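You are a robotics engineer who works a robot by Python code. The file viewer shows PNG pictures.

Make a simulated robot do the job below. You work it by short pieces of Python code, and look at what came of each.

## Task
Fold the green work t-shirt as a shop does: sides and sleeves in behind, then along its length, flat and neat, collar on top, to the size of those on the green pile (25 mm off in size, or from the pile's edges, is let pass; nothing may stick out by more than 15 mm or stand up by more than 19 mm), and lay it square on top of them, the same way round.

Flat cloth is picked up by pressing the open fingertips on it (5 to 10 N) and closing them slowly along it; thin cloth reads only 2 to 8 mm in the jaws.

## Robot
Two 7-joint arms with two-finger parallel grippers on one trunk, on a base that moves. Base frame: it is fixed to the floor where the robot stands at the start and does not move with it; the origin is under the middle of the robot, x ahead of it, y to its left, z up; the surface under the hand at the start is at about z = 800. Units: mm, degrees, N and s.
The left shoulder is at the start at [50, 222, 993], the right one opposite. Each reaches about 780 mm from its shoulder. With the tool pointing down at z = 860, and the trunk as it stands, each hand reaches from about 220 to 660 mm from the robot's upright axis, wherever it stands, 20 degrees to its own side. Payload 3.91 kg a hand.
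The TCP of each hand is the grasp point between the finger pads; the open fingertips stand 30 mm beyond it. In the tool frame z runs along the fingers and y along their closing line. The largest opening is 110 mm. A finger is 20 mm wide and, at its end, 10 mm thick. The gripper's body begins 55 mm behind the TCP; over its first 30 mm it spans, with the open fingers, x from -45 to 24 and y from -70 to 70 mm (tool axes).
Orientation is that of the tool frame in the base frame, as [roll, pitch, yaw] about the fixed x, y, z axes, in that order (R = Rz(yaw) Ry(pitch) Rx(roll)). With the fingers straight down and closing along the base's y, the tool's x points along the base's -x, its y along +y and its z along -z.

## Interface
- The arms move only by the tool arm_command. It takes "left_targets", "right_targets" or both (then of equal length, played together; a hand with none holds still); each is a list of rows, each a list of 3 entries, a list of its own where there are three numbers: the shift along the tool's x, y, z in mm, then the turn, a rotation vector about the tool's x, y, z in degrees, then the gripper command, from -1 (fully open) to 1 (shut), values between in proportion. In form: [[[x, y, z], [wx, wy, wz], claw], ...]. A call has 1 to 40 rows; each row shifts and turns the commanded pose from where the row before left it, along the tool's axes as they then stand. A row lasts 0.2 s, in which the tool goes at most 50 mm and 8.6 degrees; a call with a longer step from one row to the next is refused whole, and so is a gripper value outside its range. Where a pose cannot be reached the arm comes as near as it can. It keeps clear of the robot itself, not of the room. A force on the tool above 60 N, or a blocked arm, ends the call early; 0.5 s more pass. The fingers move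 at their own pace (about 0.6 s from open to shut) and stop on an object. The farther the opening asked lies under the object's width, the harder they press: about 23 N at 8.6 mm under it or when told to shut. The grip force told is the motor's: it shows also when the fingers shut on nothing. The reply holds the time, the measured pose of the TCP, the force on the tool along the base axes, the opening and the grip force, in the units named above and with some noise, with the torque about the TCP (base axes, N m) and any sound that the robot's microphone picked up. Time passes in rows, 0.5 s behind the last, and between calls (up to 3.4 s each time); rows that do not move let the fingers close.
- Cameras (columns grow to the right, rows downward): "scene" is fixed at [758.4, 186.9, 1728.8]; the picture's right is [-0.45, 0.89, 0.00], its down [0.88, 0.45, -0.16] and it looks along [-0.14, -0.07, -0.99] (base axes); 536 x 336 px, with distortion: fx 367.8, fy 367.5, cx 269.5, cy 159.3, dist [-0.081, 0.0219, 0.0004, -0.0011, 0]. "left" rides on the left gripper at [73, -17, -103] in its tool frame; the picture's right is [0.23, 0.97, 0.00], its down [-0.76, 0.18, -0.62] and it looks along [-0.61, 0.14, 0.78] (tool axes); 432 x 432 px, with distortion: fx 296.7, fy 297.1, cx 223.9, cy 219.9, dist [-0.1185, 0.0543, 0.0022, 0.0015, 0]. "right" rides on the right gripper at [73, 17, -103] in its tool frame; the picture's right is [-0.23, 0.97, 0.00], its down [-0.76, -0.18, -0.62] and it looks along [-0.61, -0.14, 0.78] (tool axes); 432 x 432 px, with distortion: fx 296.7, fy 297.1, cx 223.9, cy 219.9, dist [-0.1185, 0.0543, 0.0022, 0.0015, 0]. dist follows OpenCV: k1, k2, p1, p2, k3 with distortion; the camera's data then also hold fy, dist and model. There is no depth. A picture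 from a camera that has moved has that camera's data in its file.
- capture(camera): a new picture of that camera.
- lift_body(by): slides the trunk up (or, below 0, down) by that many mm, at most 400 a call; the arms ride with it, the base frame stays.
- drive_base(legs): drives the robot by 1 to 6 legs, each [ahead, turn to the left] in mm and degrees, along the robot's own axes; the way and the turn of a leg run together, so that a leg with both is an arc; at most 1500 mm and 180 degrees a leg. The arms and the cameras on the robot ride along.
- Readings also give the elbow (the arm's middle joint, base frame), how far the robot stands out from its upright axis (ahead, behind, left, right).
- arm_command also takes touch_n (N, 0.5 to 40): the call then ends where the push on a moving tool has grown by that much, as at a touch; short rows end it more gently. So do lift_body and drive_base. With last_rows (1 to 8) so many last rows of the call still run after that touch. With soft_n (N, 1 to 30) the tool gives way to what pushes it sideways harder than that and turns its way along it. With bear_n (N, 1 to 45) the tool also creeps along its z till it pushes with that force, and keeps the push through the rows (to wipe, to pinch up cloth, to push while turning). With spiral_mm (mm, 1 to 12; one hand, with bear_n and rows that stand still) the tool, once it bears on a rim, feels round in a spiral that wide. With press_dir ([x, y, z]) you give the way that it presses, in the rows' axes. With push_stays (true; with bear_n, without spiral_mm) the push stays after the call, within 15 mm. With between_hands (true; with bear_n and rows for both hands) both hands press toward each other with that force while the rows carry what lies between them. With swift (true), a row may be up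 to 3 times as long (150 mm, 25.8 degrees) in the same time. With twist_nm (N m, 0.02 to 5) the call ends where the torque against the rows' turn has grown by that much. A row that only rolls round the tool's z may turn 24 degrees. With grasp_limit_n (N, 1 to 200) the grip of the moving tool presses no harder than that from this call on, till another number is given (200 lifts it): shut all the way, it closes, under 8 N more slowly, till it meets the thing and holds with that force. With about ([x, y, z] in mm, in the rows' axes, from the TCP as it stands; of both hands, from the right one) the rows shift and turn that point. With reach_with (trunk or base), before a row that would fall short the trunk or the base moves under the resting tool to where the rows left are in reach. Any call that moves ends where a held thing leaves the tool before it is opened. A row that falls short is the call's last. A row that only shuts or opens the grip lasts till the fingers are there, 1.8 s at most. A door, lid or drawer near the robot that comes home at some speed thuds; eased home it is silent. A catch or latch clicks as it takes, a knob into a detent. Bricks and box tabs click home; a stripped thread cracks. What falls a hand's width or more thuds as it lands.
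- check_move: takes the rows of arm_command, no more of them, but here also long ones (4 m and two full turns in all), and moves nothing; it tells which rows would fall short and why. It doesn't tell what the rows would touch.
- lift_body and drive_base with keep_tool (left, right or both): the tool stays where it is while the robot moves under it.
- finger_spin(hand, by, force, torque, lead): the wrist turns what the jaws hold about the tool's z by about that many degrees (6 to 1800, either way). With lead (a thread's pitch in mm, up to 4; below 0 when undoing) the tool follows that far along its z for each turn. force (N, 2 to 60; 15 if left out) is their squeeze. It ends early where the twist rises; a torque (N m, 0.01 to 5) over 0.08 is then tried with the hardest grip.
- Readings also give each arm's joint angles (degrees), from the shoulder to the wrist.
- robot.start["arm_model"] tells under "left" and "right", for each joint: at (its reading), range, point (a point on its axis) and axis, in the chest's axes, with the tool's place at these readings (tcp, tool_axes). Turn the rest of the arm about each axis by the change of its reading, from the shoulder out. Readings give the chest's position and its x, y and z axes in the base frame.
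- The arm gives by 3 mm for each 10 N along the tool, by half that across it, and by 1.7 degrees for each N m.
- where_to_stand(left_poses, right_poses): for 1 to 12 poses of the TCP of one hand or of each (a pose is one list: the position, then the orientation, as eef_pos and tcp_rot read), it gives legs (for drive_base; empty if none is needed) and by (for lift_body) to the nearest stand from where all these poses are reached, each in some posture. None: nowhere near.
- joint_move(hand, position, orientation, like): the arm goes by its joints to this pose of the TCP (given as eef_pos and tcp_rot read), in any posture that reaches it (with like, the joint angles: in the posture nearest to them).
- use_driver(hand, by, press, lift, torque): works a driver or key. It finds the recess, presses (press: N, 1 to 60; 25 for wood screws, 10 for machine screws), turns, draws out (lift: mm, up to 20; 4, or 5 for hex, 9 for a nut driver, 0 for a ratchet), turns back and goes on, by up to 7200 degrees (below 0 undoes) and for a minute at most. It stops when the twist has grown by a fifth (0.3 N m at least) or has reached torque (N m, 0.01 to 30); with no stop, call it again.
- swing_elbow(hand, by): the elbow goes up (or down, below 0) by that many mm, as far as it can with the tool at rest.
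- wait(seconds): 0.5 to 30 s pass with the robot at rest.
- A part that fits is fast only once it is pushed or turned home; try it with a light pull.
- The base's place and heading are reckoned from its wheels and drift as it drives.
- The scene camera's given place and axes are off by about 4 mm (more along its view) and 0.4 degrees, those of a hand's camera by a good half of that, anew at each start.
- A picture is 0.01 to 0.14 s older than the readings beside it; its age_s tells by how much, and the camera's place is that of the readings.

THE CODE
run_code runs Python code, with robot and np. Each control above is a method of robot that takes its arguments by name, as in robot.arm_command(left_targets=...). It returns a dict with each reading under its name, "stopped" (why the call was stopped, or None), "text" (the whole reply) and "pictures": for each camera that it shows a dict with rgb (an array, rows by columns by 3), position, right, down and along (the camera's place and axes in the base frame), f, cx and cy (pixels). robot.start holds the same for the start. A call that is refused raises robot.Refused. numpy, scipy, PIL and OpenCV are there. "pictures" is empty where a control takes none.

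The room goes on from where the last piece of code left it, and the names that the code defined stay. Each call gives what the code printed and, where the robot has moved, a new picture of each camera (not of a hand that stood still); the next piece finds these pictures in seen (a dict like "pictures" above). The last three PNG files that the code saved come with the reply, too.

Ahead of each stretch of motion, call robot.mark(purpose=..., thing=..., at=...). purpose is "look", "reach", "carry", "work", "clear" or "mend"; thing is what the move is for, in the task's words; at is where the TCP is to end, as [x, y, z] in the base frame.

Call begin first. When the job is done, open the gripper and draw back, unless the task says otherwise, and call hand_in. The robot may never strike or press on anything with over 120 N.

Request:
begin()

```text
The code runs in /workdir/runs/start0.
time_s: 0.0
left_eef_pos: [326.2, 316.7, 1090.2]
left_tcp_rot: [180.0, 0.0, -179.9]
left_wrist_force: [0.0, 0.0, 0.0]
left_moment: [0.0, 0.0, 0.0]
left_width: 110.0
left_finger_force: 0.0
left_joint angles: [-3.1, 131.4, 32.2, 99.3, 136.9, -104.0, 29.0]
left_elbow: [78.0, 438.0, 1196.0]
right_eef_pos: [465.0, -23.0, 1072.7]
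right_tcp_rot: [-179.8, 0.0, 179.9]
right_wrist_force: [0.0, 0.0, 0.0]
right_moment: [0.0, 0.0, 0.0]
right_width: 110.0
right_finger_force: 0.1
right_joint angles: [137.8, 2.0, -120.3, 57.0, -36.9, 98.0, -134.6]
right_elbow: [258.0, -215.0, 1207.0]
trunk travel left (down, up): [-235.0, 248.0]
robot x, y, heading: [2.6, -0.1, -0.1]
stands out: [510.0, 290.0, 510.0, 290.0]
chest position: [-0.0, -0.0, 992.8]
chest axes: [[1.0, 0.0, 0.0], [0.0, 1.0, 0.0], [0.0, 0.0, 1.0]]
at 0 s; pictures: scene, right, left
```

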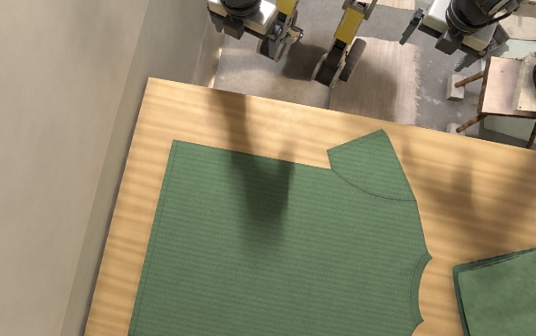

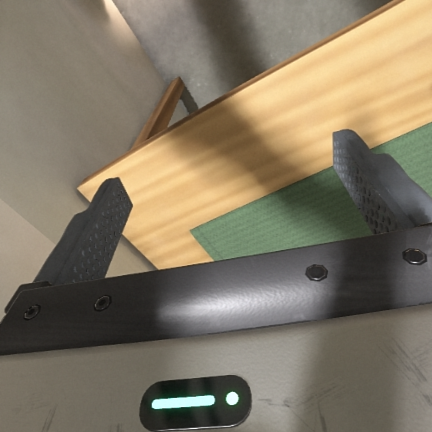

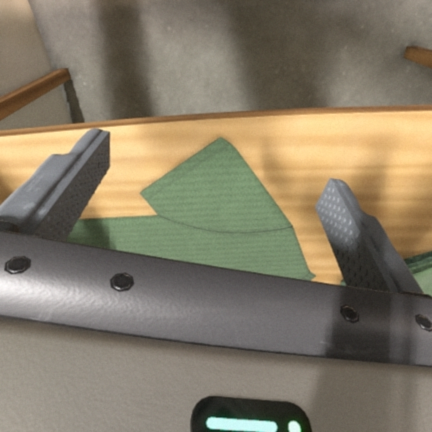

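```python
import cv2, numpy as np
from PIL import Image
s=robot.start
print(s.keys())
for k,v in s.items():
    if k not in('pictures','text'): print(k,v)
for c,p in s['pictures'].items():
    print(c,{k:(v if k!='rgb' else v.shape) for k,v in p.items()})
p=s['pictures']['scene']
Image.fromarray(p['rgb']).resize((1608,1008),Image.LANCZOS).save('scene_big.png')
```

```text
dict_keys(['stopped', 'text', 'time_s', 'left_eef_pos', 'left_tcp_rot', 'left_wrist_force', 'left_moment', 'left_width', 'left_finger_force', 'left_joint angles', 'left_elbow', 'right_eef_pos', 'right_tcp_rot', 'right_wrist_force', 'right_moment', 'right_width', 'right_finger_force', 'right_joint angles', 'right_elbow', 'trunk travel left (down, up)', 'robot x, y, heading', 'stands out', 'chest position', 'chest axes', 'pictures', 'arm_model'])
stopped None
time_s 0.0
left_eef_pos [326.2, 316.7, 1090.2]
left_tcp_rot [180.0, 0.0, -179.9]
left_wrist_force [0.0, 0.0, 0.0]
left_moment [0.0, 0.0, 0.0]
left_width 110.0
left_finger_force 0.0
left_joint angles [-3.1, 131.4, 32.2, 99.3, 136.9, -104.0, 29.0]
left_elbow [78.0, 438.0, 1196.0]
right_eef_pos [465.0, -23.0, 1072.7]
right_tcp_rot [-179.8, 0.0, 179.9]
right_wrist_force [0.0, 0.0, 0.0]
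right_moment [0.0, 0.0, 0.0]
right_width 110.0
right_finger_force 0.1
right_joint angles [137.8, 2.0, -120.3, 57.0, -36.9, 98.0, -134.6]
right_elbow [258.0, -215.0, 1207.0]
trunk travel left (down, up) [-235.0, 248.0]
robot x, y, heading [2.6, -0.1, -0.1]
stands out [510.0, 290.0, 510.0, 290.0]
chest position [-0.0, -0.0, 992.8]
chest axes [[1.0, 0.0, 0.0], [0.0, 1.0, 0.0], [0.0, 0.0, 1.0]]
arm_model {'left': {'at': [-3.13, 131.43, 32.25, 99.33, 136.92, -103.97, 29.05], 'range': [[-66.0, 170.0], [-23.0, 147.0], [-147.0, 147.0], [2.0, 144.0], [-164.0, 164.0], [-115.0, 115.0], [-172.0, 172.0]], 'point': [[50.0, 157.8, 0.0], [50.0, 222.2, 0.0], [53.2, 289.2, 59.0], [78.1, 438.3, 203.7], [159.9, 408.7, 240.1], [326.1, 316.6, 287.4], [326.2, 316.7, 232.4]], 'axis': [[0.0, -1.0, 0.0], [0.9985, 0.0, -0.0547], [-0.0362, -0.7498, -0.6607], [0.4981, 0.5596, -0.6623], [-0.849, 0.4699, -0.2415], [-0.4841, -0.875, -0.0007], [-0.0005, -0.0005, 1.0]], 'slides': [False, False, False, False, False, False, False], 'tcp': [326.2, 316.7, 97.4], 'tool_axes': [[-1.0, -0.0017, -0.0005], [-0.0017, 1.0, 0.0005], [0.0005, 0.0005, -1.0]]}, 'right': {'at': [137.83, 2.01, -120.28, 56.99, -36.91, 98.05, -134.58], 'range': [[-66.0, 170.0], [-23.0, 147.0], [-147.0, 147.0], [2.0, 144.0], [-164.0, 164.0], [-115.0, 115.0], [-172.0, 172.0]], 'point': [[50.0, -157.8, 0.0], [50.0, -222.2, 0.0], [109.9, -225.4, 66.1], [257.5, -215.4, 214.1], [328.6, -160.5, 242.7], [464.9, -22.5, 269.9], [465.0, -22.6, 214.9]], 'axis': [[0.0, -1.0, 0.0], [0.7412, 0.0, -0.6713], [0.6709, -0.0351, 0.7407], [-0.6282, 0.5039, 0.5929], [0.6959, 0.7046, 0.1385], [-0.7113, 0.7029, -0.0023], [0.0006, -0.0027, -1.0]], 'slides': [False, False, False, False, False, False, False], 'tcp': [465.0, -23.0, 79.9], 'tool_axes': [[-1.0, 0.0014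, -0.0006], [0.0014, 1.0, -0.0027], [0.0006, -0.0027, -1.0]]}}
scene {'position': array([ 758.4,  186.9, 1728.8]), 'right': array([-0.4549,  0.8905,  0.    ]), 'down': array([ 0.879 ,  0.4491, -0.1602]), 'along': array([-0.1427, -0.0729, -0.9871]), 'f': 367.8, 'cx': 269.5, 'cy': 159.3, 'fy': 367.5, 'dist': array([-0.081 ,  0.0219,  0.0004, -0.0011,  0.    ]), 'model': 'radial', 'age_s': 0.048, 'rgb': (336, 536, 3)}
right {'position': array([ 391.2,   -5.2, 1175.4]), 'right': array([ 0.2275,  0.9737, -0.0015]), 'down': array([ 0.7615, -0.177 ,  0.6235]), 'along': array([ 0.607 , -0.143 , -0.7817]), 'f': 296.7, 'cx': 223.9, 'cy': 219.9, 'fy': 297.1, 'dist': array([-0.1185,  0.0543,  0.0022,  0.0015,  0.    ]), 'model': 'radial', 'age_s': 0.022, 'rgb': (432, 432, 3)}
left {'position': array([ 253.2,  298.9, 1194.3]), 'right': array([-0.2299,  0.9732,  0.0017]), 'down': array([0.7609, 0.1788, 0.6237]), 'along': array([ 0.6067,  0.1447, -0.7816]), 'f': 296.7, 'cx': 223.9, 'cy': 219.9, 'fy': 297.1, 'dist': array([-0.1185,  0.0543,  0.0022,  0.0015,  0.    ]), 'model': 'radial', 'age_s': 0.052, 'rgb': (432, 432, 3)}
at 0 s; pictures: scene_big.png
```

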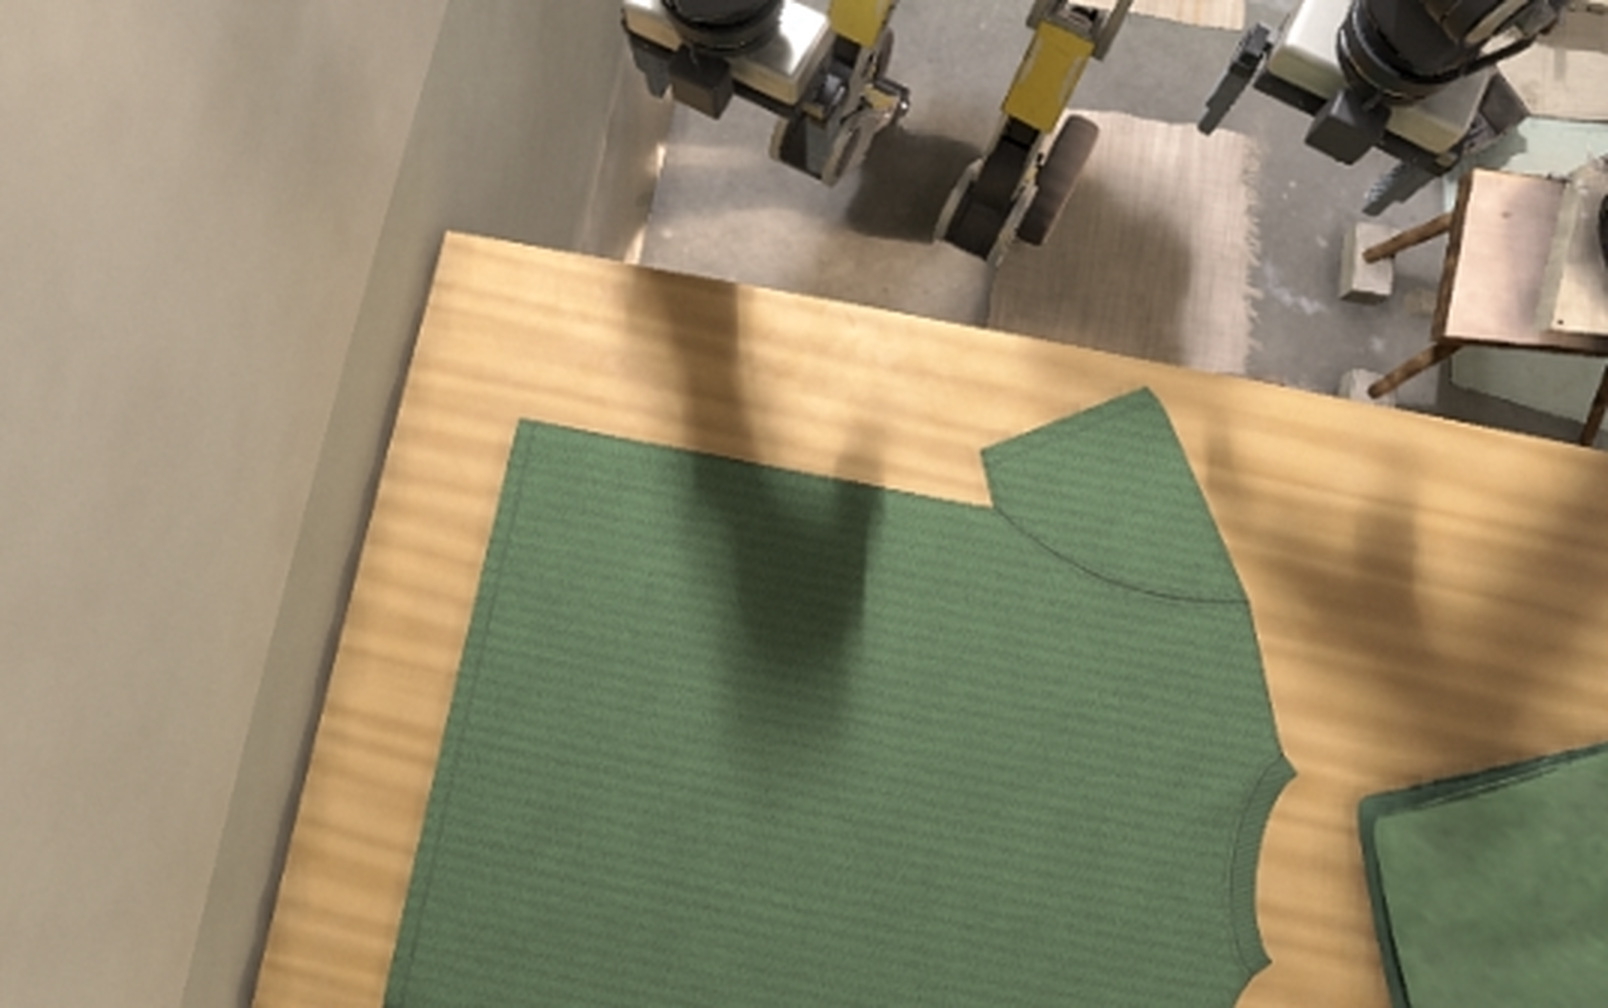

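```python
from scipy.spatial.transform import Rotation as Rot
def KD(p):
    return np.array([[p['f'],0,p['cx']],[0,p.get('fy',p['f']),p['cy']],[0,0,1.]]), np.array(p['dist'],float)
def ray(p,u,v):
    K,D=KD(p)
    x,y=cv2.undistortPointsIter(np.array([[[u,v]]],float),K,D,None,None,(cv2.TERM_CRITERIA_COUNT|cv2.TERM_CRITERIA_EPS,50,1e-9))[0,0]
    d=x*np.array(p['right'])+y*np.array(p['down'])+np.array(p['along'])
    return np.array(p['position'],float),d/np.linalg.norm(d)
def px2w(p,u,v,z=800):
    o,d=ray(p,u,v); return o+d*(z-o[2])/d[2]
def w2px(p,P):
    P=np.asarray(P,float).reshape(-1,3)-np.array(p['position'])
    X=P@np.array(p['right']);Y=P@np.array(p['down']);Z=P@np.array(p['along'])
    x=X/Z;y=Y/Z;k1,k2,p1,p2,k3=p['dist'];r2=x*x+y*y
    f=1+k1*r2+k2*r2*r2+k3*r2**3
    xd=x*f+2*p1*x*y+p2*(r2+2*x*x); yd=y*f+p1*(r2+2*y*y)+2*p2*x*y
    u=p['f']*xd+p['cx'];v=p.get('fy',p['f'])*yd+p['cy']
    bad=(Z<=0)|(r2>2.5)
    u[bad]=-1e4;v[bad]=-1e4
    return np.stack([u,v],1)
def tri(obs):
    A=np.zeros((3,3));b=np.zeros(3)
    for p,u,v in obs:
        o,d=ray(p,u,v);M=np.eye(3)-np.outer(d,d);A+=M;b+=M@o
    P=np.linalg.solve(A,b)
    return P,[float(np.linalg.norm(np.cross(P-ray(p,u,v)[0],ray(p,u,v)[1]))) for p,u,v in obs]
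S0=robot.start['pictures']
sc=S0['scene']
pts={'tabcorner':(447,231),'tabedge':(1607,450),'tabside':(252,1005),'hemN':(520,419),'hemvis':(385,1005),'pit':(992,507),'slv1':(981,452),'slv2':(1149,387),'shoulder':(1250,602),'neckN':(1297,773),'neckF':(1271,962),'pile':(1360,800),'pile_e':(1607,742),'pile_e2':(1392,1005)}
for k,(u,v) in pts.items():
    print(k,px2w(sc,(u+.5)/3-.5,(v+.5)/3-.5).round(1))
for c in('left','right'):
    Image.fromarray(S0[c]['rgb']).resize((1296,1296),Image.LANCZOS).save(c+'_big.png')
```

```text
tabcorner [ 571.2 -273.4  800. ]
tabedge [276.4 741.  800. ]
tabside [1219.5  -88.8  800. ]
hemN [ 691.2 -128.5  800. ]
hemvis [1166.4    8.7  800. ]
pit [575.  267.7 800. ]
slv1 [536.3 238.7 800. ]
slv2 [416.9 345.1 800. ]
shoulder [548.2 500.  800. ]
neckN [660.4 594.1 800. ]
neckF [808.9 637.2 800. ]
pile [656.9 652.  800. ]
pile_e [516.2 831.7 800. ]
pile_e2 [796.1 743.8 800. ]
at 0 s; pictures: left_big.png, right_big.png
```

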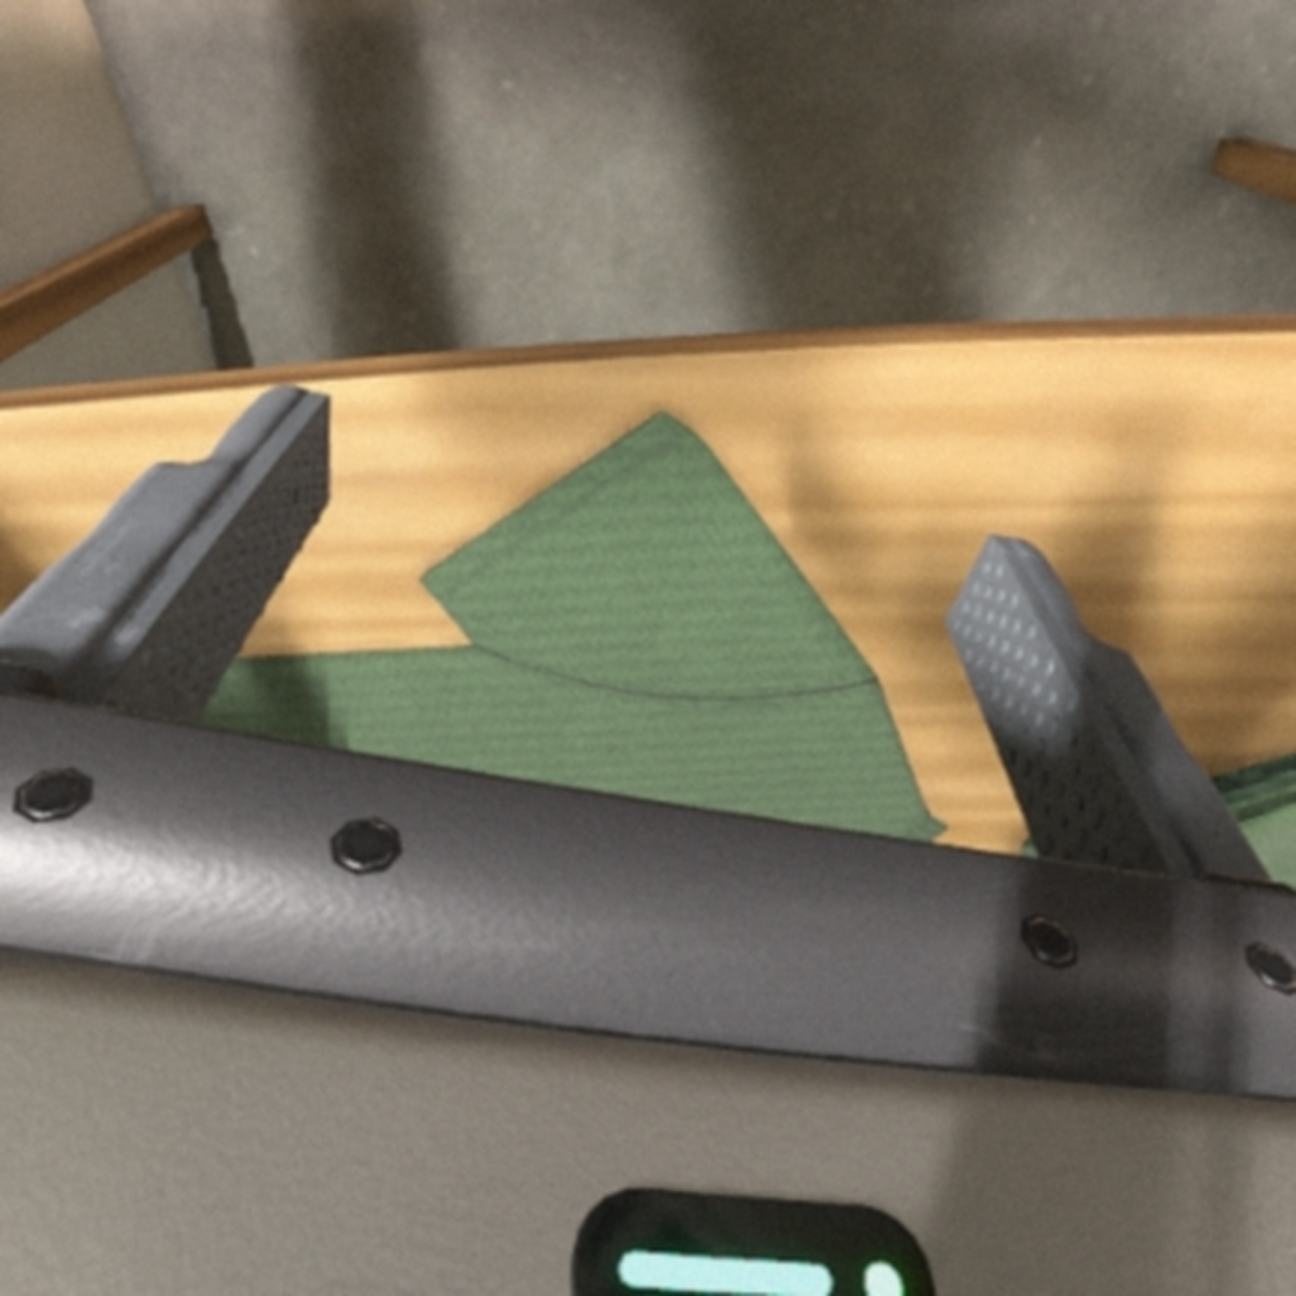

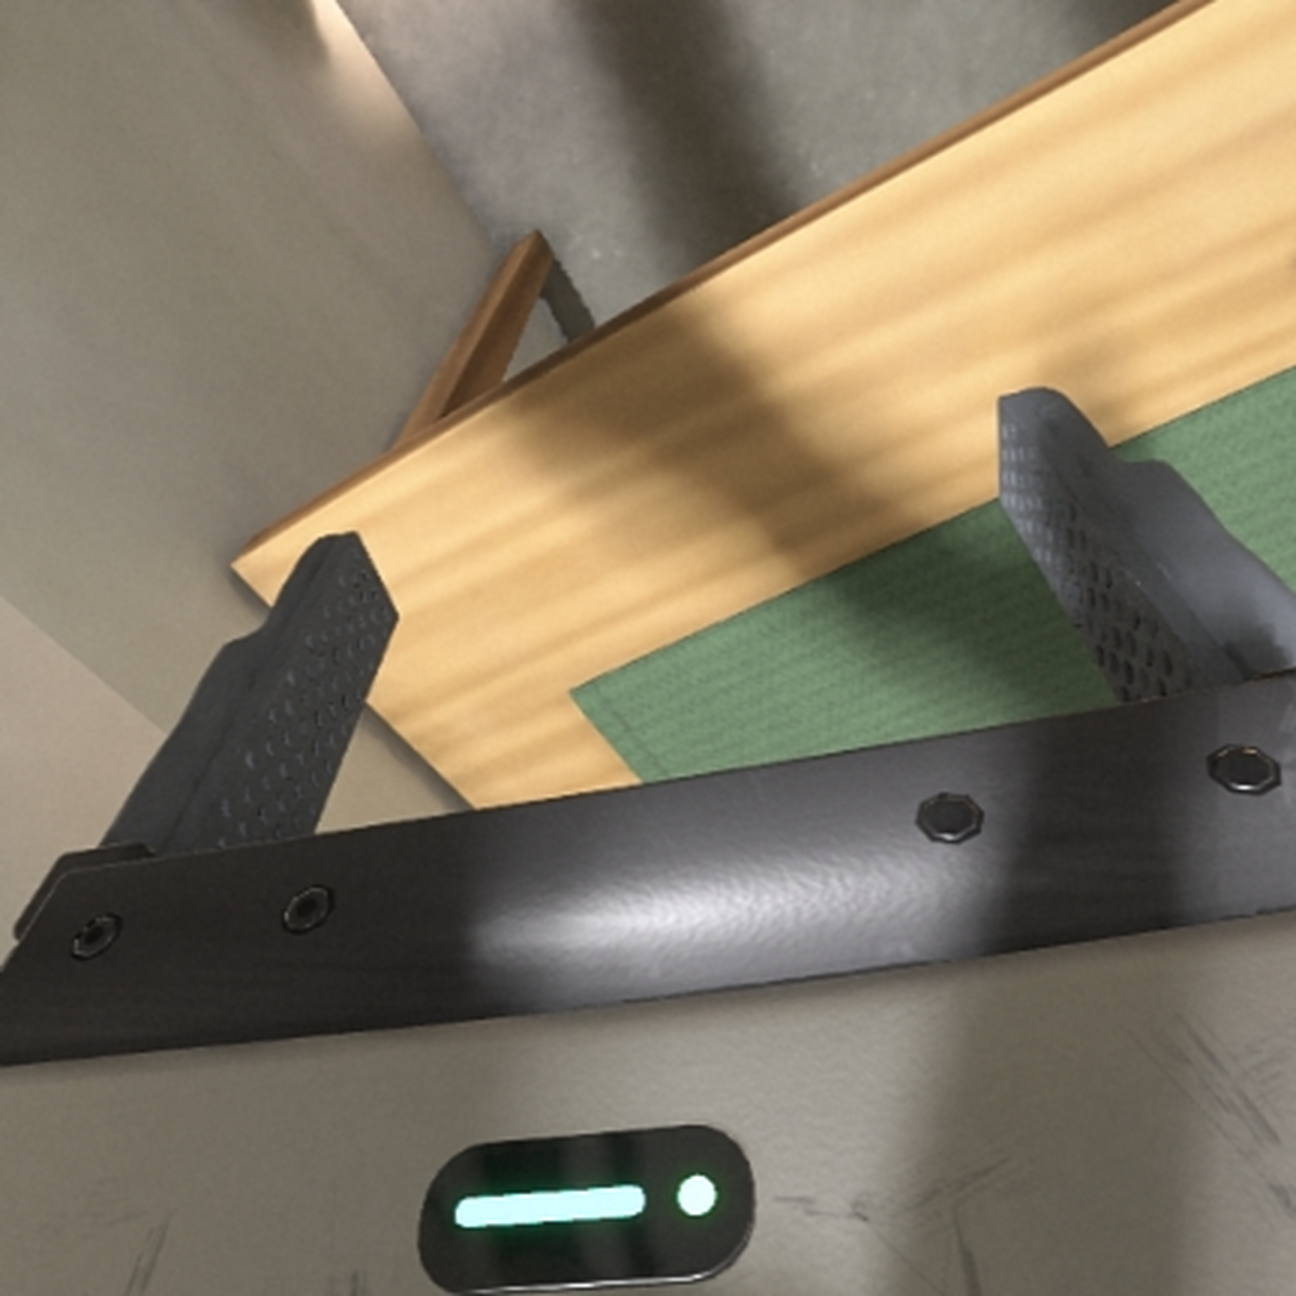

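```python
def b3(u,v): return ((u+.5)/3-.5,(v+.5)/3-.5)
L0,R0=S0['left'],S0['right']
print(tri([(sc,*b3(447,231)),(R0,*b3(232,567))]))
print(tri([(sc,*b3(520,419)),(R0,*b3(570,690))]))
for a,b in [((992,507),(472,645)),((981,452),(420,579)),((1149,387),(662,410)),((1250,602),(877,678)),((1297,773),(947,827))]:
    print(tri([(sc,*b3(*a)),(L0,*b3(*b))]), px2w(L0,*b3(*b)).round(1))
TH=np.radians(16.2)
EX=np.array([np.cos(TH),np.sin(TH),0]);EY=np.array([-np.sin(TH),np.cos(TH),0]);EZ=np.array([0,0,1.])
RT=np.stack([EX,EY,EZ],1)
def T2W(P): return np.asarray(P,float)@RT.T
def W2T(P): return np.asarray(P,float)@RT
for k,(u,v) in pts.items():
    print(k,W2T(px2w(sc,*b3(u,v))).round(1))
def ortho(p,xr=(400,1300),yr=(-500,1000),z=800,s=1.0,grid=100,name=None):
    # picture: up = +X_t (away), left = +Y_t  (as the robot sees it)
    xs=np.arange(xr[1],xr[0],-1/s);ys=np.arange(yr[1],yr[0],-1/s)
    Y,X=np.meshgrid(ys,xs)
    P=T2W(np.stack([X,Y,np.full_like(X,z)],-1).reshape(-1,3))
    uv=w2px(p,P).reshape(*X.shape,2).astype(np.float32)
    im=cv2.remap(np.ascontiguousarray(p['rgb']),uv[...,0],uv[...,1],cv2.INTER_CUBIC)
    if grid:
        ov=im.copy()
        for x in range(int(np.ceil(xr[0]/grid))*grid,xr[1],grid):
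            r=int(round((xr[1]-x)*s));cv2.line(ov,(0,r),(im.shape[1],r),(255,255,255),1);cv2.putText(im,str(x),(2,r-2),0,.45,(255,0,0),1);cv2.putText(ov,str(x),(2,r-2),0,.45,(255,0,0),1)
        for y in range(int(np.ceil(yr[0]/grid))*grid,yr[1],grid):
            c=int(round((yr[1]-y)*s));cv2.line(ov,(c,0),(c,im.shape[0]),(255,255,255),1);cv2.putText(im,str(y),(c+2,12),0,.45,(255,0,0),1);cv2.putText(ov,str(y),(c+2,12),0,.45,(255,0,0),1)
        im=cv2.addWeighted(im,.7,ov,.3,0)
    if name: Image.fromarray(im).save(name)
    return im
ortho(sc,name='o.png');
```

```text
(array([ 570.59436803, -275.13917176,  802.22687011]), [2.6875773276374346, 2.6875773276372206])
(array([ 690.972231  , -132.02939479,  797.94890718]), [2.670916908720242, 2.6709169087203097])
(array([574.42679007, 263.54349476, 800.6527684 ]), [4.197335997432596, 4.197335997432727]) [574.  259.4 800. ]
(array([535.52629434, 233.37770174, 802.14993335]), [5.399558770843988, 5.399558770843978]) [535.8 227.7 800. ]
(array([416.20987798, 338.93723406, 799.06001532]), [6.305528208898152, 6.305528208898174]) [414.8 332.6 800. ]
(array([548.18792465, 496.79264694, 795.83644161]), [4.395630901668235, 4.3956309016683575]) [544.6 490.  800. ]
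(array([660.96928338, 592.13419478, 796.3281476 ]), [3.374282812118744, 3.3742828121187327]) [656.6 585.5 800. ]
tabcorner [ 472.2 -421.9  800. ]
tabedge [472.2 634.5 800. ]
tabside [1146.3 -425.5  800. ]
hemN [ 627.9 -316.2  800. ]
hemvis [1122.5 -317.1  800. ]
pit [626.9  96.7 800. ]
slv1 [581.6  79.6 800. ]
slv2 [496.7 215.1 800. ]
shoulder [665.9 327.2 800. ]
neckN [800.  386.3 800. ]
neckF [954.6 386.2 800. ]
pile [812.7 442.8 800. ]
pile_e [727.8 654.7 800. ]
pile_e2 [972.  492.1 800. ]
at 0 s; pictures: o.png
```

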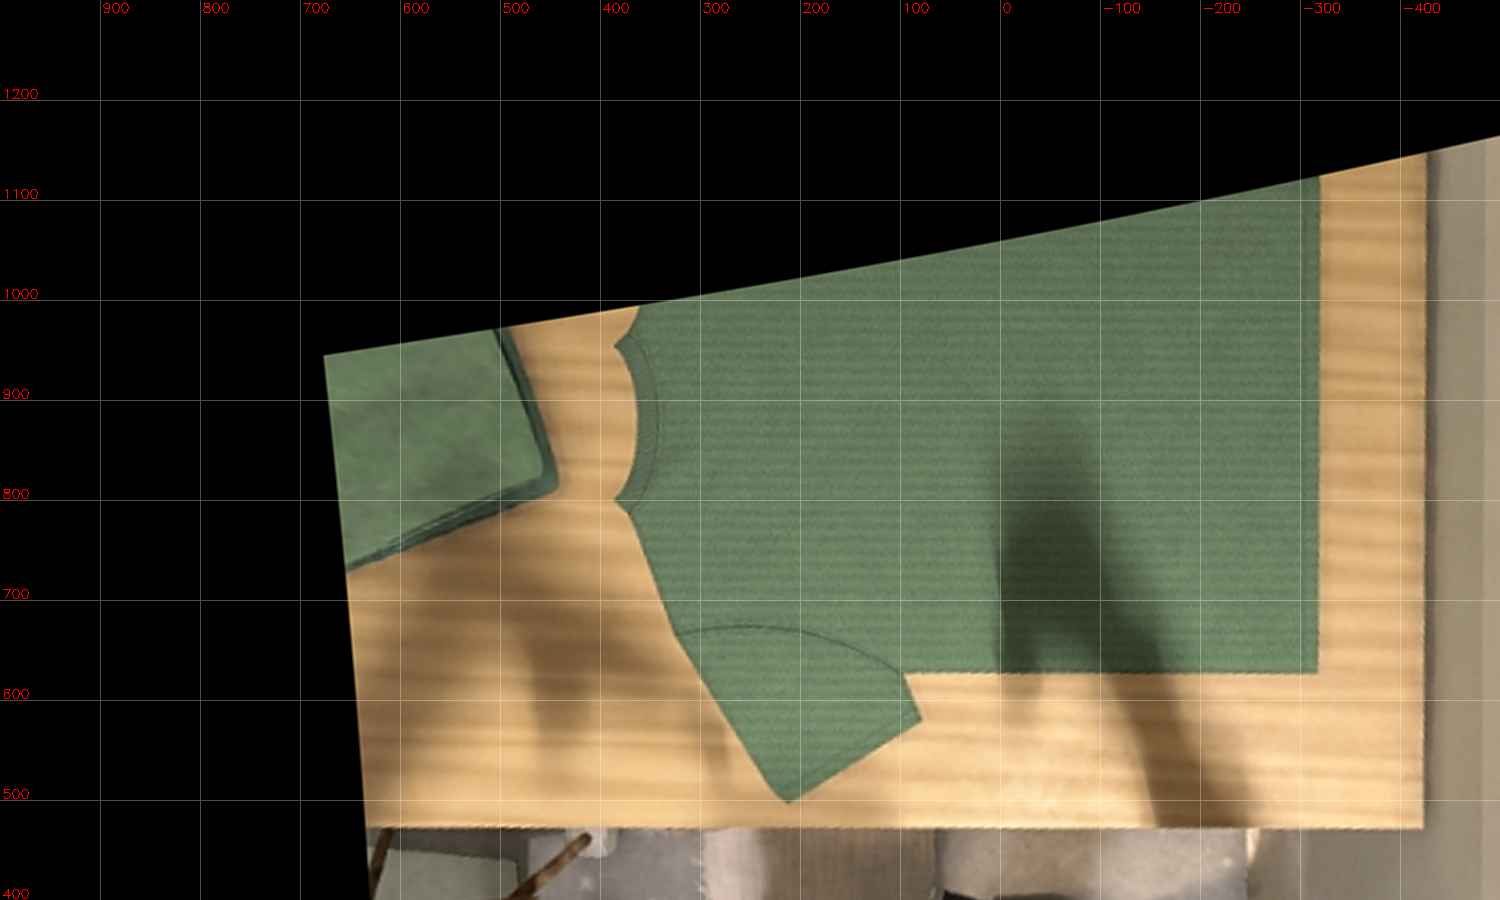

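```python
for nm,(u,v),z in [('wallfoot',(650,250),0),('wallfoot2',(678,60),0),('wheel',(1010,200),80),('wheel2',(830,130),80),('chairleg',(1375,392),0),('chairleg2',(1368,258),0),('seat',(1437,340),450),('seat2',(1470,170),450)]:
    P=px2w(sc,*b3(u,v),z);print(nm,P.round(),W2T(P).round())
print('wall',W2T(px2w(R0,*b3(500,255),0)).round(),W2T(px2w(R0,*b3(340,5),0)).round(),W2T(px2w(L0,*b3(160,205),0)).round(),W2T(px2w(L0,*b3(90,5),0)).round())
print('legs',W2T(px2w(L0,*b3(200,215),0)).round(),W2T(px2w(L0,*b3(1222,155),0)).round())
def pose(Pt,yaw_t=0): 
    return [*T2W(Pt).round(1).tolist(),180,0,180+16.2+yaw_t]
def ask(l,r):
    kw={}
    if l: kw['left_poses']=l
    if r: kw['right_poses']=r
    try:
        o=robot.where_to_stand(**kw); print(o['text'])
    except Exception as e: print('ERR',e)
ask([pose([560,220,830])],[pose([650,-280,830])])
ask([pose([560,220,830]),pose([920,220,830])],[pose([650,-280,830]),pose([860,-280,830])])
ask([pose([1000,220,830])],None)
ask([pose([1100,220,830])],None)
ask([pose([1200,220,830])],None)
ask([pose([1200,220,830])],[pose([1100,-280,830])])
```

```text
wallfoot [ 287. -350.    0.] [ 178. -416.    0.]
wallfoot2 [ -38. -473.    0.] [-168. -443.    0.]
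wheel [-26. 145.  80.] [ 15. 146.  80.]
wheel2 [  -2. -164.   80.] [ -48. -157.   80.]
chairleg [-44. 822.   0.] [187. 802.   0.]
chairleg2 [-255.  725.    0.] [-43. 768.   0.]
seat [ 66. 703. 450.] [260. 657. 450.]
seat2 [-167.  662.  450.] [ 25. 682. 450.]
wall [ 510. -444.    0.] [ 198. -442.    0.] [ 503. -444.    0.] [ 296. -441.    0.]
legs [ 520. -396.    0.] [516. 886.   0.]
legs: [[225.0, 0.0]]
by: 0.0
legs: [[375.0, 0.0], [0.0, 15.0]]
by: -100.0
legs: [[0.0, 36.9], [375.0, 0.0], [0.0, -66.9]]
by: -100.0
legs: [[0.0, 36.9], [375.0, 0.0], [0.0, -96.9]]
by: -100.0
legs: None
by: None
legs: None
by: None
at 0 s; pictures: scene
```

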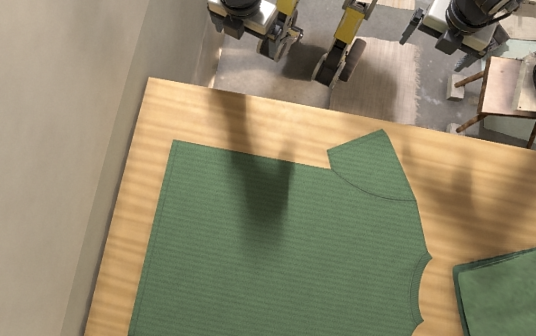

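```python
from scipy.optimize import least_squares
AM=robot.start['arm_model']
def fk(side,q):
    m=AM[side];R=np.eye(3);t=np.zeros(3);pts=[]
    for i in range(7):
        a=np.array(m['axis'][i]);a=a/np.linalg.norm(a);p=np.array(m['point'][i])
        pts.append(R@p+t)
        Ri=Rot.from_rotvec(a*np.radians(q[i]-m['at'][i])).as_matrix()
        t=R@(p-Ri@p)+t;R=R@Ri
    return R@np.array(m['tcp'])+t,R@np.array(m['tool_axes']).T,pts
def Rtool(yaw=0,tilt=0,side_tilt=0):
    """tool rotation in TABLE axes. yaw 0: closing along Y, camera at -X. tilt>0: fingers point to +X. side_tilt>0: fingers point to +Y"""
    R0=np.diag([-1.,1,-1])
    return Rot.from_euler('x',side_tilt,degrees=True).as_matrix()@Rot.from_euler('y',-tilt,degrees=True).as_matrix()@Rot.from_euler('z',yaw,degrees=True).as_matrix()@R0
def ik(side,Pt,Rt,stand,q0,zc=993):
    Rb=Rot.from_euler('z',stand[2],degrees=True).as_matrix()
    P=Rb.T@(np.array(Pt,float)-np.array([stand[0],stand[1],zc]));R=Rb.T@Rt
    rg=np.array(AM[side]['range'],float);q0=np.clip(np.array(q0,float),rg[:,0]+1,rg[:,1]-1)
    def f(q):
        p,r,_=fk(side,q)
        return np.r_[p-P,200*Rot.from_matrix(r@R.T).as_rotvec(),0.02*(q-q0)]
    s=least_squares(f,q0,bounds=(rg[:,0],rg[:,1]))
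    p,r,pts=fk(side,s.x)
    return s.x,np.linalg.norm(s.fun[:6]),Rb@pts[3]+np.array([stand[0],stand[1],zc])
qL=AM['left']['at'];qR=AM['right']['at']
st=(130,80,0)
for yaw in(90,-90):
  for side,q0,path in(('left',qL,[([560,180,830],0),([310,230,850],0),([500,230,1030],0),([680,230,840],-15)]),('right',qR,[([655,-290,830],0),([405,-240,850],0),([500,-240,930],0),([590,-240,840],-15)])):
    q=q0
    for P,t in path:
        q,e,el=ik(side,P,Rtool(yaw,t),st,q);print(side,yaw,P,t,q.round(),round(e,1),el.round())
for s_ in ('left','right'):
    p=np.array(AM[s_]['point']);print(np.linalg.norm(p[3]-p[1]),np.linalg.norm(p[5]-p[3]))
```

```text
left 90 [560, 180, 830] 0 [-66. 147.  66. 106. 107. -72. 157.] 16.6 [ 420.  449. 1091.]
left 90 [310, 230, 850] 0 [-35. 147.  54. 144. 129. -61. 172.] 47.6 [ 339.  451. 1197.]
left 90 [500, 230, 1030] 0 [-31. 145.  60. 102. 136. -90. 145.] 0.0 [ 322.  457. 1205.]
left 90 [680, 230, 840] -15 [-66. 147.  60.  80. 122. -76. 128.] 69.5 [ 421.  450. 1089.]
right 90 [655, -290, 830] 0 [ 126.   47. -147.  112. -118.   55. -172.] 164.5 [ 360. -352. 1104.]
right 90 [405, -240, 850] 0 [  80.   65.  -65.  144.  -80.  115. -172.] 105.3 [ 321. -405.  977.]
right 90 [500, -240, 930] 0 [  95.   61.  -68.  131.  -78.  115. -172.] 134.6 [ 341. -392. 1015.]
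right 90 [590, -240, 840] -15 [  81.   51.  -71.  111.  -89.  115. -172.] 179.3 [ 381. -361.  968.]
left -90 [560, 180, 830] 0 [-66. 147.  66. 106. 107. -72. -23.] 16.7 [ 420.  449. 1091.]
left -90 [310, 230, 850] 0 [-51. 142.  68. 144. 121. -73.   3.] 47.2 [ 375.  471. 1143.]
left -90 [500, 230, 1030] 0 [-44. 141.  76. 102. 128. -98. -28.] 0.0 [ 353.  472. 1167.]
left -90 [680, 230, 840] -15 [-66. 147.  60.  80. 122. -76. -52.] 69.6 [ 421.  450. 1089.]
right -90 [655, -290, 830] 0 [ 124.   41. -147.   72.  -54.   70.  -79.] 0.0 [ 383. -329. 1108.]
right -90 [405, -240, 850] 0 [ 141.   90. -129.  137.  -81.   98.  -42.] 0.0 [ 201. -440.  998.]
right -90 [500, -240, 930] 0 [ 139.   68. -123.  113.  -69.   96.  -49.] 0.0 [ 271. -412. 1081.]
right -90 [590, -240, 840] -15 [ 115.   48. -124.   81.  -64.   92.  -64.] 0.0 [ 377. -351. 1073.]
298.29936305664484 288.6530443283078
298.2302801527705 288.684620303888
at 0 s; pictures: none, as the robot has not moved
```

```python
def campose(side,Pt,Rt):
    # camera dict in base axes for a tool pose in table axes
    p0=S0[side];Pw0=np.array(robot.start[side+'_eef_pos']);Rw0=Rot.from_euler('xyz',robot.start[side+'_tcp_rot'],degrees=True).as_matrix()
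    Rw=RT@Rt;M=Rw@Rw0.T;c=dict(p0)
    c['position']=T2W(Pt)+M@(p0['position']-Pw0)
    for k in('right','down','along'):c[k]=M@p0[k]
    return c
def Raz(az,tilt,spin=0):
    return Rot.from_euler('z',az,degrees=True).as_matrix()@Rtool(spin,tilt)
pile_guess=np.array([[820,455,830],[1060,540,830],[940,860,830],[700,780,830]])
for P,az,t in(([660,480,1130],25,25),([660,480,1130],28,30),([650,470,1160],25,25)):
    R=Raz(az,t);c=campose('left',P,R)
    print(w2px(c,T2W(pile_guess)).round().tolist())
    for q0 in([140,30,-130,70,130,-90,80],):
        q,e,el=ik('left',P,R,st,q0);print(q.round(),round(e,1),el.round())
        for P2,t2 in [([560,180,830],0),([310,230,850],0),([500,230,1030],0),([680,230,840],-15)]:
            q,e,el=ik('left',P2,Rtool(90,t2),st,q);print('   ',P2,q.round(),round(e,1),el.round())
```

```text
[[157.0, 43.0], [143.0, 157.0], [297.0, 195.0], [380.0, 119.0]]
[ 147.   38. -134.   58.  113.  -89.   32.] 0.0 [ 323.  474. 1190.]
    [560, 180, 830] [ 136.    9. -147.  102.  141.  -49.  137.] 0.0 [ 396.  340. 1195.]
    [310, 230, 850] [ 153.   25. -134.  144.  136.  -53.  166.] 47.4 [ 317.  413. 1233.]
    [500, 230, 1030] [ 155.   30. -130.  102.  142.  -85.  139.] 0.0 [ 302.  440. 1228.]
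    [680, 230, 840] [ 109.    9. -134.   46.  139.  -91.  114.] 0.0 [ 465.  334. 1076.]
[[154.0, 13.0], [136.0, 131.0], [290.0, 176.0], [379.0, 105.0]]
[ 150.   40. -136.   65.  109.  -85.   39.] 0.0 [ 310.  482. 1193.]
    [560, 180, 830] [ 136.    9. -147.  102.  141.  -49.  137.] 0.0 [ 396.  340. 1195.]
    [310, 230, 850] [ 153.   25. -134.  144.  136.  -53.  166.] 47.4 [ 317.  413. 1233.]
    [500, 230, 1030] [ 155.   30. -130.  102.  142.  -85.  139.] 0.0 [ 302.  440. 1228.]
    [680, 230, 840] [ 109.    9. -134.   46.  139.  -91.  114.] 0.0 [ 465.  334. 1076.]
[[165.0, 40.0], [149.0, 150.0], [296.0, 188.0], [374.0, 112.0]]
[ 149.   35. -133.   54.  114.  -93.   31.] 0.0 [ 321.  462. 1201.]
    [560, 180, 830] [ 136.    9. -147.  102.  141.  -49.  137.] 0.0 [ 396.  340. 1195.]
    [310, 230, 850] [ 153.   25. -134.  144.  136.  -53.  166.] 47.4 [ 317.  413. 1233.]
    [500, 230, 1030] [ 155.   30. -130.  102.  142.  -85.  139.] 0.0 [ 302.  440. 1228.]
    [680, 230, 840] [ 109.    9. -134.   46.  139.  -91.  114.] 0.0 [ 465.  334. 1076.]
at 0 s; pictures: none, as the robot has not moved
```

```python
STATE={}
def upd(o,show=True):
    for k,v in o.items():
        if k not in('pictures','text'): STATE[k]=v
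    if show: status(o)
    return o
def tp(side): return W2T(STATE[side+'_eef_pos'])
def tR(side): return RT.T@Rot.from_euler('xyz',STATE[side+'_tcp_rot'],degrees=True).as_matrix()
def stand():
    x,y,h=STATE['robot x, y, heading'];p=W2T([x,y,0]);return (p[0],p[1],h-16.2)
def status(o=None):
    if o is not None: print('stopped:',o.get('stopped'),'t',o.get('time_s'))
    for s_ in('left','right'):
        print(' ',s_,tp(s_).round(1),'F',W2T(STATE[s_+'_wrist_force']).round(1),'w',STATE[s_+'_width'],'gf',STATE[s_+'_finger_force'],'elb',W2T(STATE[s_+'_elbow']).round(),'q',np.round(STATE[s_+'_joint angles']))
    print('  stand',np.round(stand(),1),'chest',STATE['chest position'])
upd(robot.start)
robot.mark(purpose='reach',thing='green work t-shirt',at=T2W([560,180,830]).round().tolist())
o=upd(robot.drive_base(legs=[[0,38.3],[90,0]]));print(o['text'])
```

```text
stopped: None t 0.0
  left [ 401.6  213.1 1090.2] F [0. 0. 0.] w 110.0 gf 0.0 elb [ 197.  399. 1196.] q [  -3.  131.   32.   99.  137. -104.   29.]
  right [ 440.1 -151.8 1072.7] F [0. 0. 0.] w 110.0 gf 0.1 elb [ 188. -278. 1207.] q [ 138.    2. -120.   57.  -37.   98. -135.]
  stand [  2.5  -0.8 -16.3] chest [-0.0, -0.0, 992.8]
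stopped: None t 3.3
  left [ 255.2  455.5 1090.3] F [-0.1 -0.9 -0.3] w 110.0 gf 0.1 elb [ -21.  468. 1197.] q [  -3.  131.   32.   99.  137. -104.   29.]
  right [ 517.9  199.7 1072.6] F [ 0.5 -0.6  1.2] w 110.0 gf 0.0 elb [ 405.  -59. 1207.] q [ 138.    2. -120.   57.  -37.   98. -134.]
  stand [83.2 31.9 23.3] chest [69.3, 56.9, 992.8]
time_s: 3.3
left_eef_pos: [118.0, 508.6, 1090.3]
left_tcp_rot: [180.0, 0.0, -140.2]
left_wrist_force: [0.2, -0.9, -0.3]
left_moment: [0.22, 0.08, 0.01]
left_width: 110.0
left_finger_force: 0.1
left_joint angles: [-3.1, 131.4, 32.3, 99.4, 137.0, -104.0, 29.1]
left_elbow: [-151.0, 444.0, 1197.0]
right_eef_pos: [441.6, 336.3, 1072.6]
right_tcp_rot: [-179.8, 0.0, -140.4]
right_wrist_force: [0.6, -0.4, 1.2]
right_moment: [0.18, 0.16, -0.03]
right_width: 110.0
right_finger_force: 0.0
right_joint angles: [137.8, 2.0, -120.2, 57.0, -37.0, 98.1, -134.5]
right_elbow: [405.0, 56.0, 1207.0]
trunk travel left (down, up): [-235.0, 248.0]
robot x, y, heading: [71.0, 53.8, 39.5]
stands out: [510.0, 290.0, 510.0, 290.0]
chest position: [69.3, 56.9, 992.8]
chest axes: [[0.7694, 0.6387, 0.0002], [-0.6387, 0.7694, 0.0], [-0.0001, -0.0001, 1.0]]
at 3 s; pictures: scene, right, left
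```

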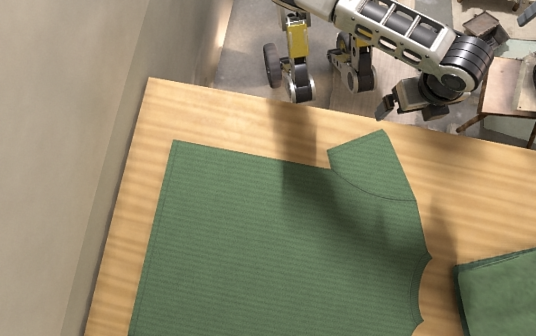

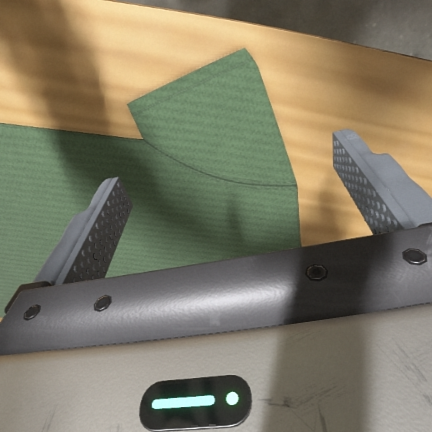

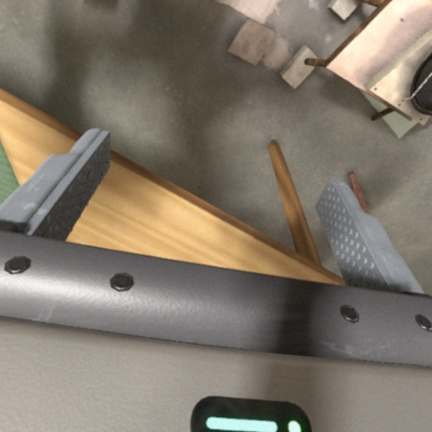

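```python
st=stand()
for P,az,t in(([600,470,1150],22,30),([620,480,1130],22,30),([590,480,1180],22,28),([630,500,1120],18,32)):
    R=Raz(az,t);c=campose('left',P,R)
    print(P,w2px(c,T2W(pile_guess)).round().tolist())
    q,e,el=ik('left',P,R,st,[140,30,-130,70,130,-90,80]);print(q.round(),round(e,1),el.round())
for yaw in (90,-90):
    q=[140,30,-130,70,130,-90,yaw]
    for P2,t2 in [([560,180,830],0),([310,210,850],0),([500,210,1030],0)]:
        q,e,el=ik('left',P2,Rtool(yaw,t2),st,q);print('   ',P2,q.round(),round(e,1),el.round())
q=qR
for P2,t2 in [([655,-290,830],0),([405,-260,850],0),([500,-260,930],0)]:
    q,e,el=ik('right',P2,Rtool(-90,t2),st,q);print('   ',P2,q.round(),round(e,1),el.round())
```

```text
[600, 470, 1150] [[158.0, 50.0], [153.0, 146.0], [296.0, 179.0], [367.0, 110.0]]
[ 125.    1. -127.    8.  128.  -89.    4.] 7.6 [ 276.  345. 1154.]
[620, 480, 1130] [[154.0, 45.0], [150.0, 148.0], [299.0, 181.0], [376.0, 110.0]]
[ 122.    1. -127.    8.  127.  -85.    4.] 13.9 [ 283.  349. 1141.]
[590, 480, 1180] [[153.0, 48.0], [148.0, 145.0], [288.0, 176.0], [353.0, 105.0]]
[ 128.    2. -125.    8.  126.  -91.    3.] 21.2 [ 266.  348. 1165.]
[630, 500, 1120] [[150.0, 34.0], [157.0, 142.0], [314.0, 172.0], [394.0, 91.0]]
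[ 120.    3. -125.    8.  128.  -81.   -2.] 16.4 [ 283.  360. 1134.]
    [560, 180, 830] [ 115.   -9. -128.   61.  134.  -70.  120.] 0.0 [ 314.  306. 1103.]
    [310, 210, 850] [ 146.   16. -131.  132.  129.  -48.  147.] 0.0 [ 176.  386. 1225.]
    [500, 210, 1030] [ 137.    2. -120.   66.  143.  -90.  118.] 0.0 [ 239.  333. 1202.]
    [560, 180, 830] [ 115.   -9. -128.   61.  134.  -70.  -60.] 0.0 [ 314.  306. 1103.]
    [310, 210, 850] [ 146.   16. -131.  132.  129.  -48.  -33.] 0.0 [ 176.  386. 1225.]
    [500, 210, 1030] [ 137.    2. -120.   66.  143.  -90.  -62.] 0.0 [ 239.  333. 1202.]
    [655, -290, 830] [ 142.   77. -147.   85.  -80.   85.  -65.] 0.0 [ 386. -393. 1042.]
    [405, -260, 850] [123. 121. -99. 143. -84. 115. -42.] 0.0 [ 217. -441.  916.]
    [500, -260, 930] [101.  99. -72. 120. -77. 115. -43.] 0.0 [ 309. -436.  994.]
at 3 s; pictures: none, as the robot has not moved
```

```python
def ik_el(side,Pt,Rt,stand,q0,elgoal,zc=993,w=0.01):
    Rb=Rot.from_euler('z',stand[2],degrees=True).as_matrix();O=np.array([stand[0],stand[1],zc])
    P=Rb.T@(np.array(Pt,float)-O);R=Rb.T@Rt;E=Rb.T@(np.array(elgoal,float)-O)
    rg=np.array(AM[side]['range'],float);rg=rg+[3,-3];q0=np.clip(np.array(q0,float),rg[:,0]+1,rg[:,1]-1)
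    def f(q):
        p,r,pts=fk(side,q)
        return np.r_[p-P,200*Rot.from_matrix(r@R.T).as_rotvec(),w*(pts[3]-E)]
    s=least_squares(f,q0,bounds=(rg[:,0],rg[:,1]))
    p,r,pts=fk(side,s.x)
    return s.x,np.linalg.norm(s.fun[:6]),Rb@pts[3]+O
for stt in (st,(83,32,10),(83,32,0),(120,100,0),(120,100,10)):
    print(np.round(stt))
    q=qR
    for P2,t2 in [([655,-290,830],0),([530,-260,850],0),([405,-230,850],0),([500,-230,930],0)]:
        q,e,el=ik_el('right',P2,Rtool(-90,t2),stt,q,[300,0,1300]);print('   ',P2,q.round(),round(e,1),el.round())
```

```text
[83. 32. 23.]
    [655, -290, 830] [ 139.   78. -144.   85.  -80.   86.  -65.] 0.1 [ 386. -394. 1038.]
    [530, -260, 850] [ -3. 144. -31. 118. -41.  47. -74.] 0.0 [ 315. -309. 1227.]
    [405, -230, 850] [ 21. 144. -40. 141. -54.  53. -59.] 18.1 [ 225. -350. 1216.]
    [500, -230, 930] [ 14. 144. -23. 122. -43.  65. -64.] 0.0 [ 253. -334. 1227.]
[83 32 10]
    [655, -290, 830] [ 124.   49. -144.   72.  -60.   73.  -72.] 0.0 [ 385. -360. 1094.]
    [530, -260, 850] [ 143.   69. -144.  109.  -75.   82.  -49.] 0.1 [ 302. -433. 1077.]
    [405, -230, 850] [ 156.   89. -144.  139.  -81.   97.  -30.] 0.1 [ 244. -467. 1003.]
    [500, -230, 930] [ 156.   64. -144.  113.  -65.   89.  -44.] 0.1 [ 287. -425. 1115.]
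[83 32  0]
    [655, -290, 830] [ 116.   29. -144.   58.  -47.   72.  -80.] 0.0 [ 378. -326. 1095.]
    [530, -260, 850] [ 135.   47. -144.  100.  -63.   70.  -56.] 0.1 [ 294. -399. 1132.]
    [405, -230, 850] [ 147.   62. -144.  131.  -72.   75.  -35.] 0.1 [ 228. -447. 1110.]
    [500, -230, 930] [ 148.   44. -144.  104.  -54.   77.  -53.] 0.1 [ 264. -387. 1175.]
[120 100   0]
    [655, -290, 830] [ 120.   42. -144.   66.  -55.   73.  -82.] 0.0 [ 377. -311. 1095.]
    [530, -260, 850] [ 140.   64. -144.  105.  -72.   78.  -60.] 0.1 [ 274. -383. 1092.]
    [405, -230, 850] [ 155.   89. -144.  135.  -82.   97.  -44.] 0.1 [ 191. -420. 1000.]
    [500, -230, 930] [ 154.   61. -144.  110.  -64.   87.  -56.] 0.1 [ 252. -377. 1124.]
[120 100  10]
    [655, -290, 830] [ 130.   62. -144.   77.  -69.   77.  -76.] 0.0 [ 377. -342. 1076.]
    [530, -260, 850] [ 153.   89. -144.  113.  -86.   98.  -57.] 0.1 [ 281. -399.  999.]
    [405, -230, 850] [ 16. 144. -35. 141. -56.  48. -68.] 0.0 [ 193. -300. 1223.]
    [500, -230, 930] [  4. 144. -15. 117. -41.  64. -75.] 0.0 [ 240. -286. 1232.]
at 3 s; pictures: none, as the robot has not moved
```

```python
P1=dict(seen)
for nm,(u,v) in {'slv1':(127,103),'slv2':(245,47.5),'pit':(143,139),'sh':(297,186)}.items():
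    print(nm,W2T(px2w(P1['right'],u,v)).round(1))
A=(190,130,-15)
for stt,path in ((A,[[652,-290,830],[575,-270,845]]),((40,170,-15),[[425,-230,845],[525,-230,930]]),((160,138,-15),[[525,-230,930],[620,-230,845]])):
    q=qR
    for P2 in path:
        q,e,el=ik_el('right',P2,Rtool(-90,0),stt,q,[300,0,1300]);q2,e2,el2=ik_el('right',P2,Rtool(-90,0),stt,q,el+[0,-60,-60],w=.01)
        print(stt,P2,q.round(),round(e,1),el.round(),'| wider',q2[2].round(),el2.round())
```

```text
slv1 [574.6  86.2 800. ]
slv2 [487.4 219.  800. ]
pit [620.5 107.9 800. ]
sh [654.8 336.4 800. ]
(190, 130, -15) [652, -290, 830] [ 119.   29. -144.   67.  -49.   69.  -87.] 0.0 [ 378. -289. 1110.] | wider -110.0 [ 366. -325. 1044.]
(190, 130, -15) [575, -270, 845] [ 131.   41. -144.   93.  -59.   68.  -74.] 0.0 [ 310. -327. 1133.] | wider -116.0 [ 302. -360. 1066.]
(40, 170, -15) [425, -230, 845] [ 131.   41. -144.   93.  -59.   68.  -74.] 0.0 [ 160. -287. 1133.] | wider -116.0 [ 152. -320. 1066.]
(40, 170, -15) [525, -230, 930] [ 125.   21. -144.   55.  -41.   83.  -91.] 0.0 [ 238. -212. 1142.] | wider -103.0 [ 240. -252. 1078.]
(160, 138, -15) [525, -230, 930] [ 144.   39. -144.   97.  -51.   76.  -72.] 0.0 [ 251. -302. 1177.] | wider -117.0 [ 259. -341. 1111.]
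(160, 138, -15) [620, -230, 845] [ 124.   25. -144.   74.  -47.   68.  -80.] 0.0 [ 350. -264. 1131.] | wider -113.0 [ 343. -306. 1065.]
at 3 s; pictures: none, as the robot has not moved
```

```python
def legs_to(goal):
    x,y,h=stand();dx,dy=goal[0]-x,goal[1]-y
    a=np.degrees(np.arctan2(dy,dx));d=np.hypot(dx,dy)
    return [[0,round(a-h,1)],[round(d,1),0],[0,round(goal[2]-a,1)]]
lg=legs_to(A);print(lg)
robot.mark(purpose='reach',thing='green work t-shirt',at=T2W([560,180,830]).round().tolist())
o=upd(robot.drive_base(legs=lg))
```

```text
[[0, np.float64(19.3)], [np.float64(145.1), 0], [0, np.float64(-57.6)]]
stopped: None t 8.3
  left [ 593.4  344.4 1090.4] F [ 0.4 -1.5  0.3] w 110.0 gf 0.1 elb [ 391.  532. 1197.] q [  -3.  132.   32.   99.  137. -104.   29.]
  right [ 627.6  -20.7 1072.4] F [ 1.6 -1.2  1.6] w 110.0 gf 0.0 elb [ 374. -146. 1207.] q [ 138.    2. -120.   57.  -37.   98. -134.]
  stand [190.2 139.9 -16.8] chest [144.1, 183.2, 992.9]
at 8 s; pictures: scene, right, left
```

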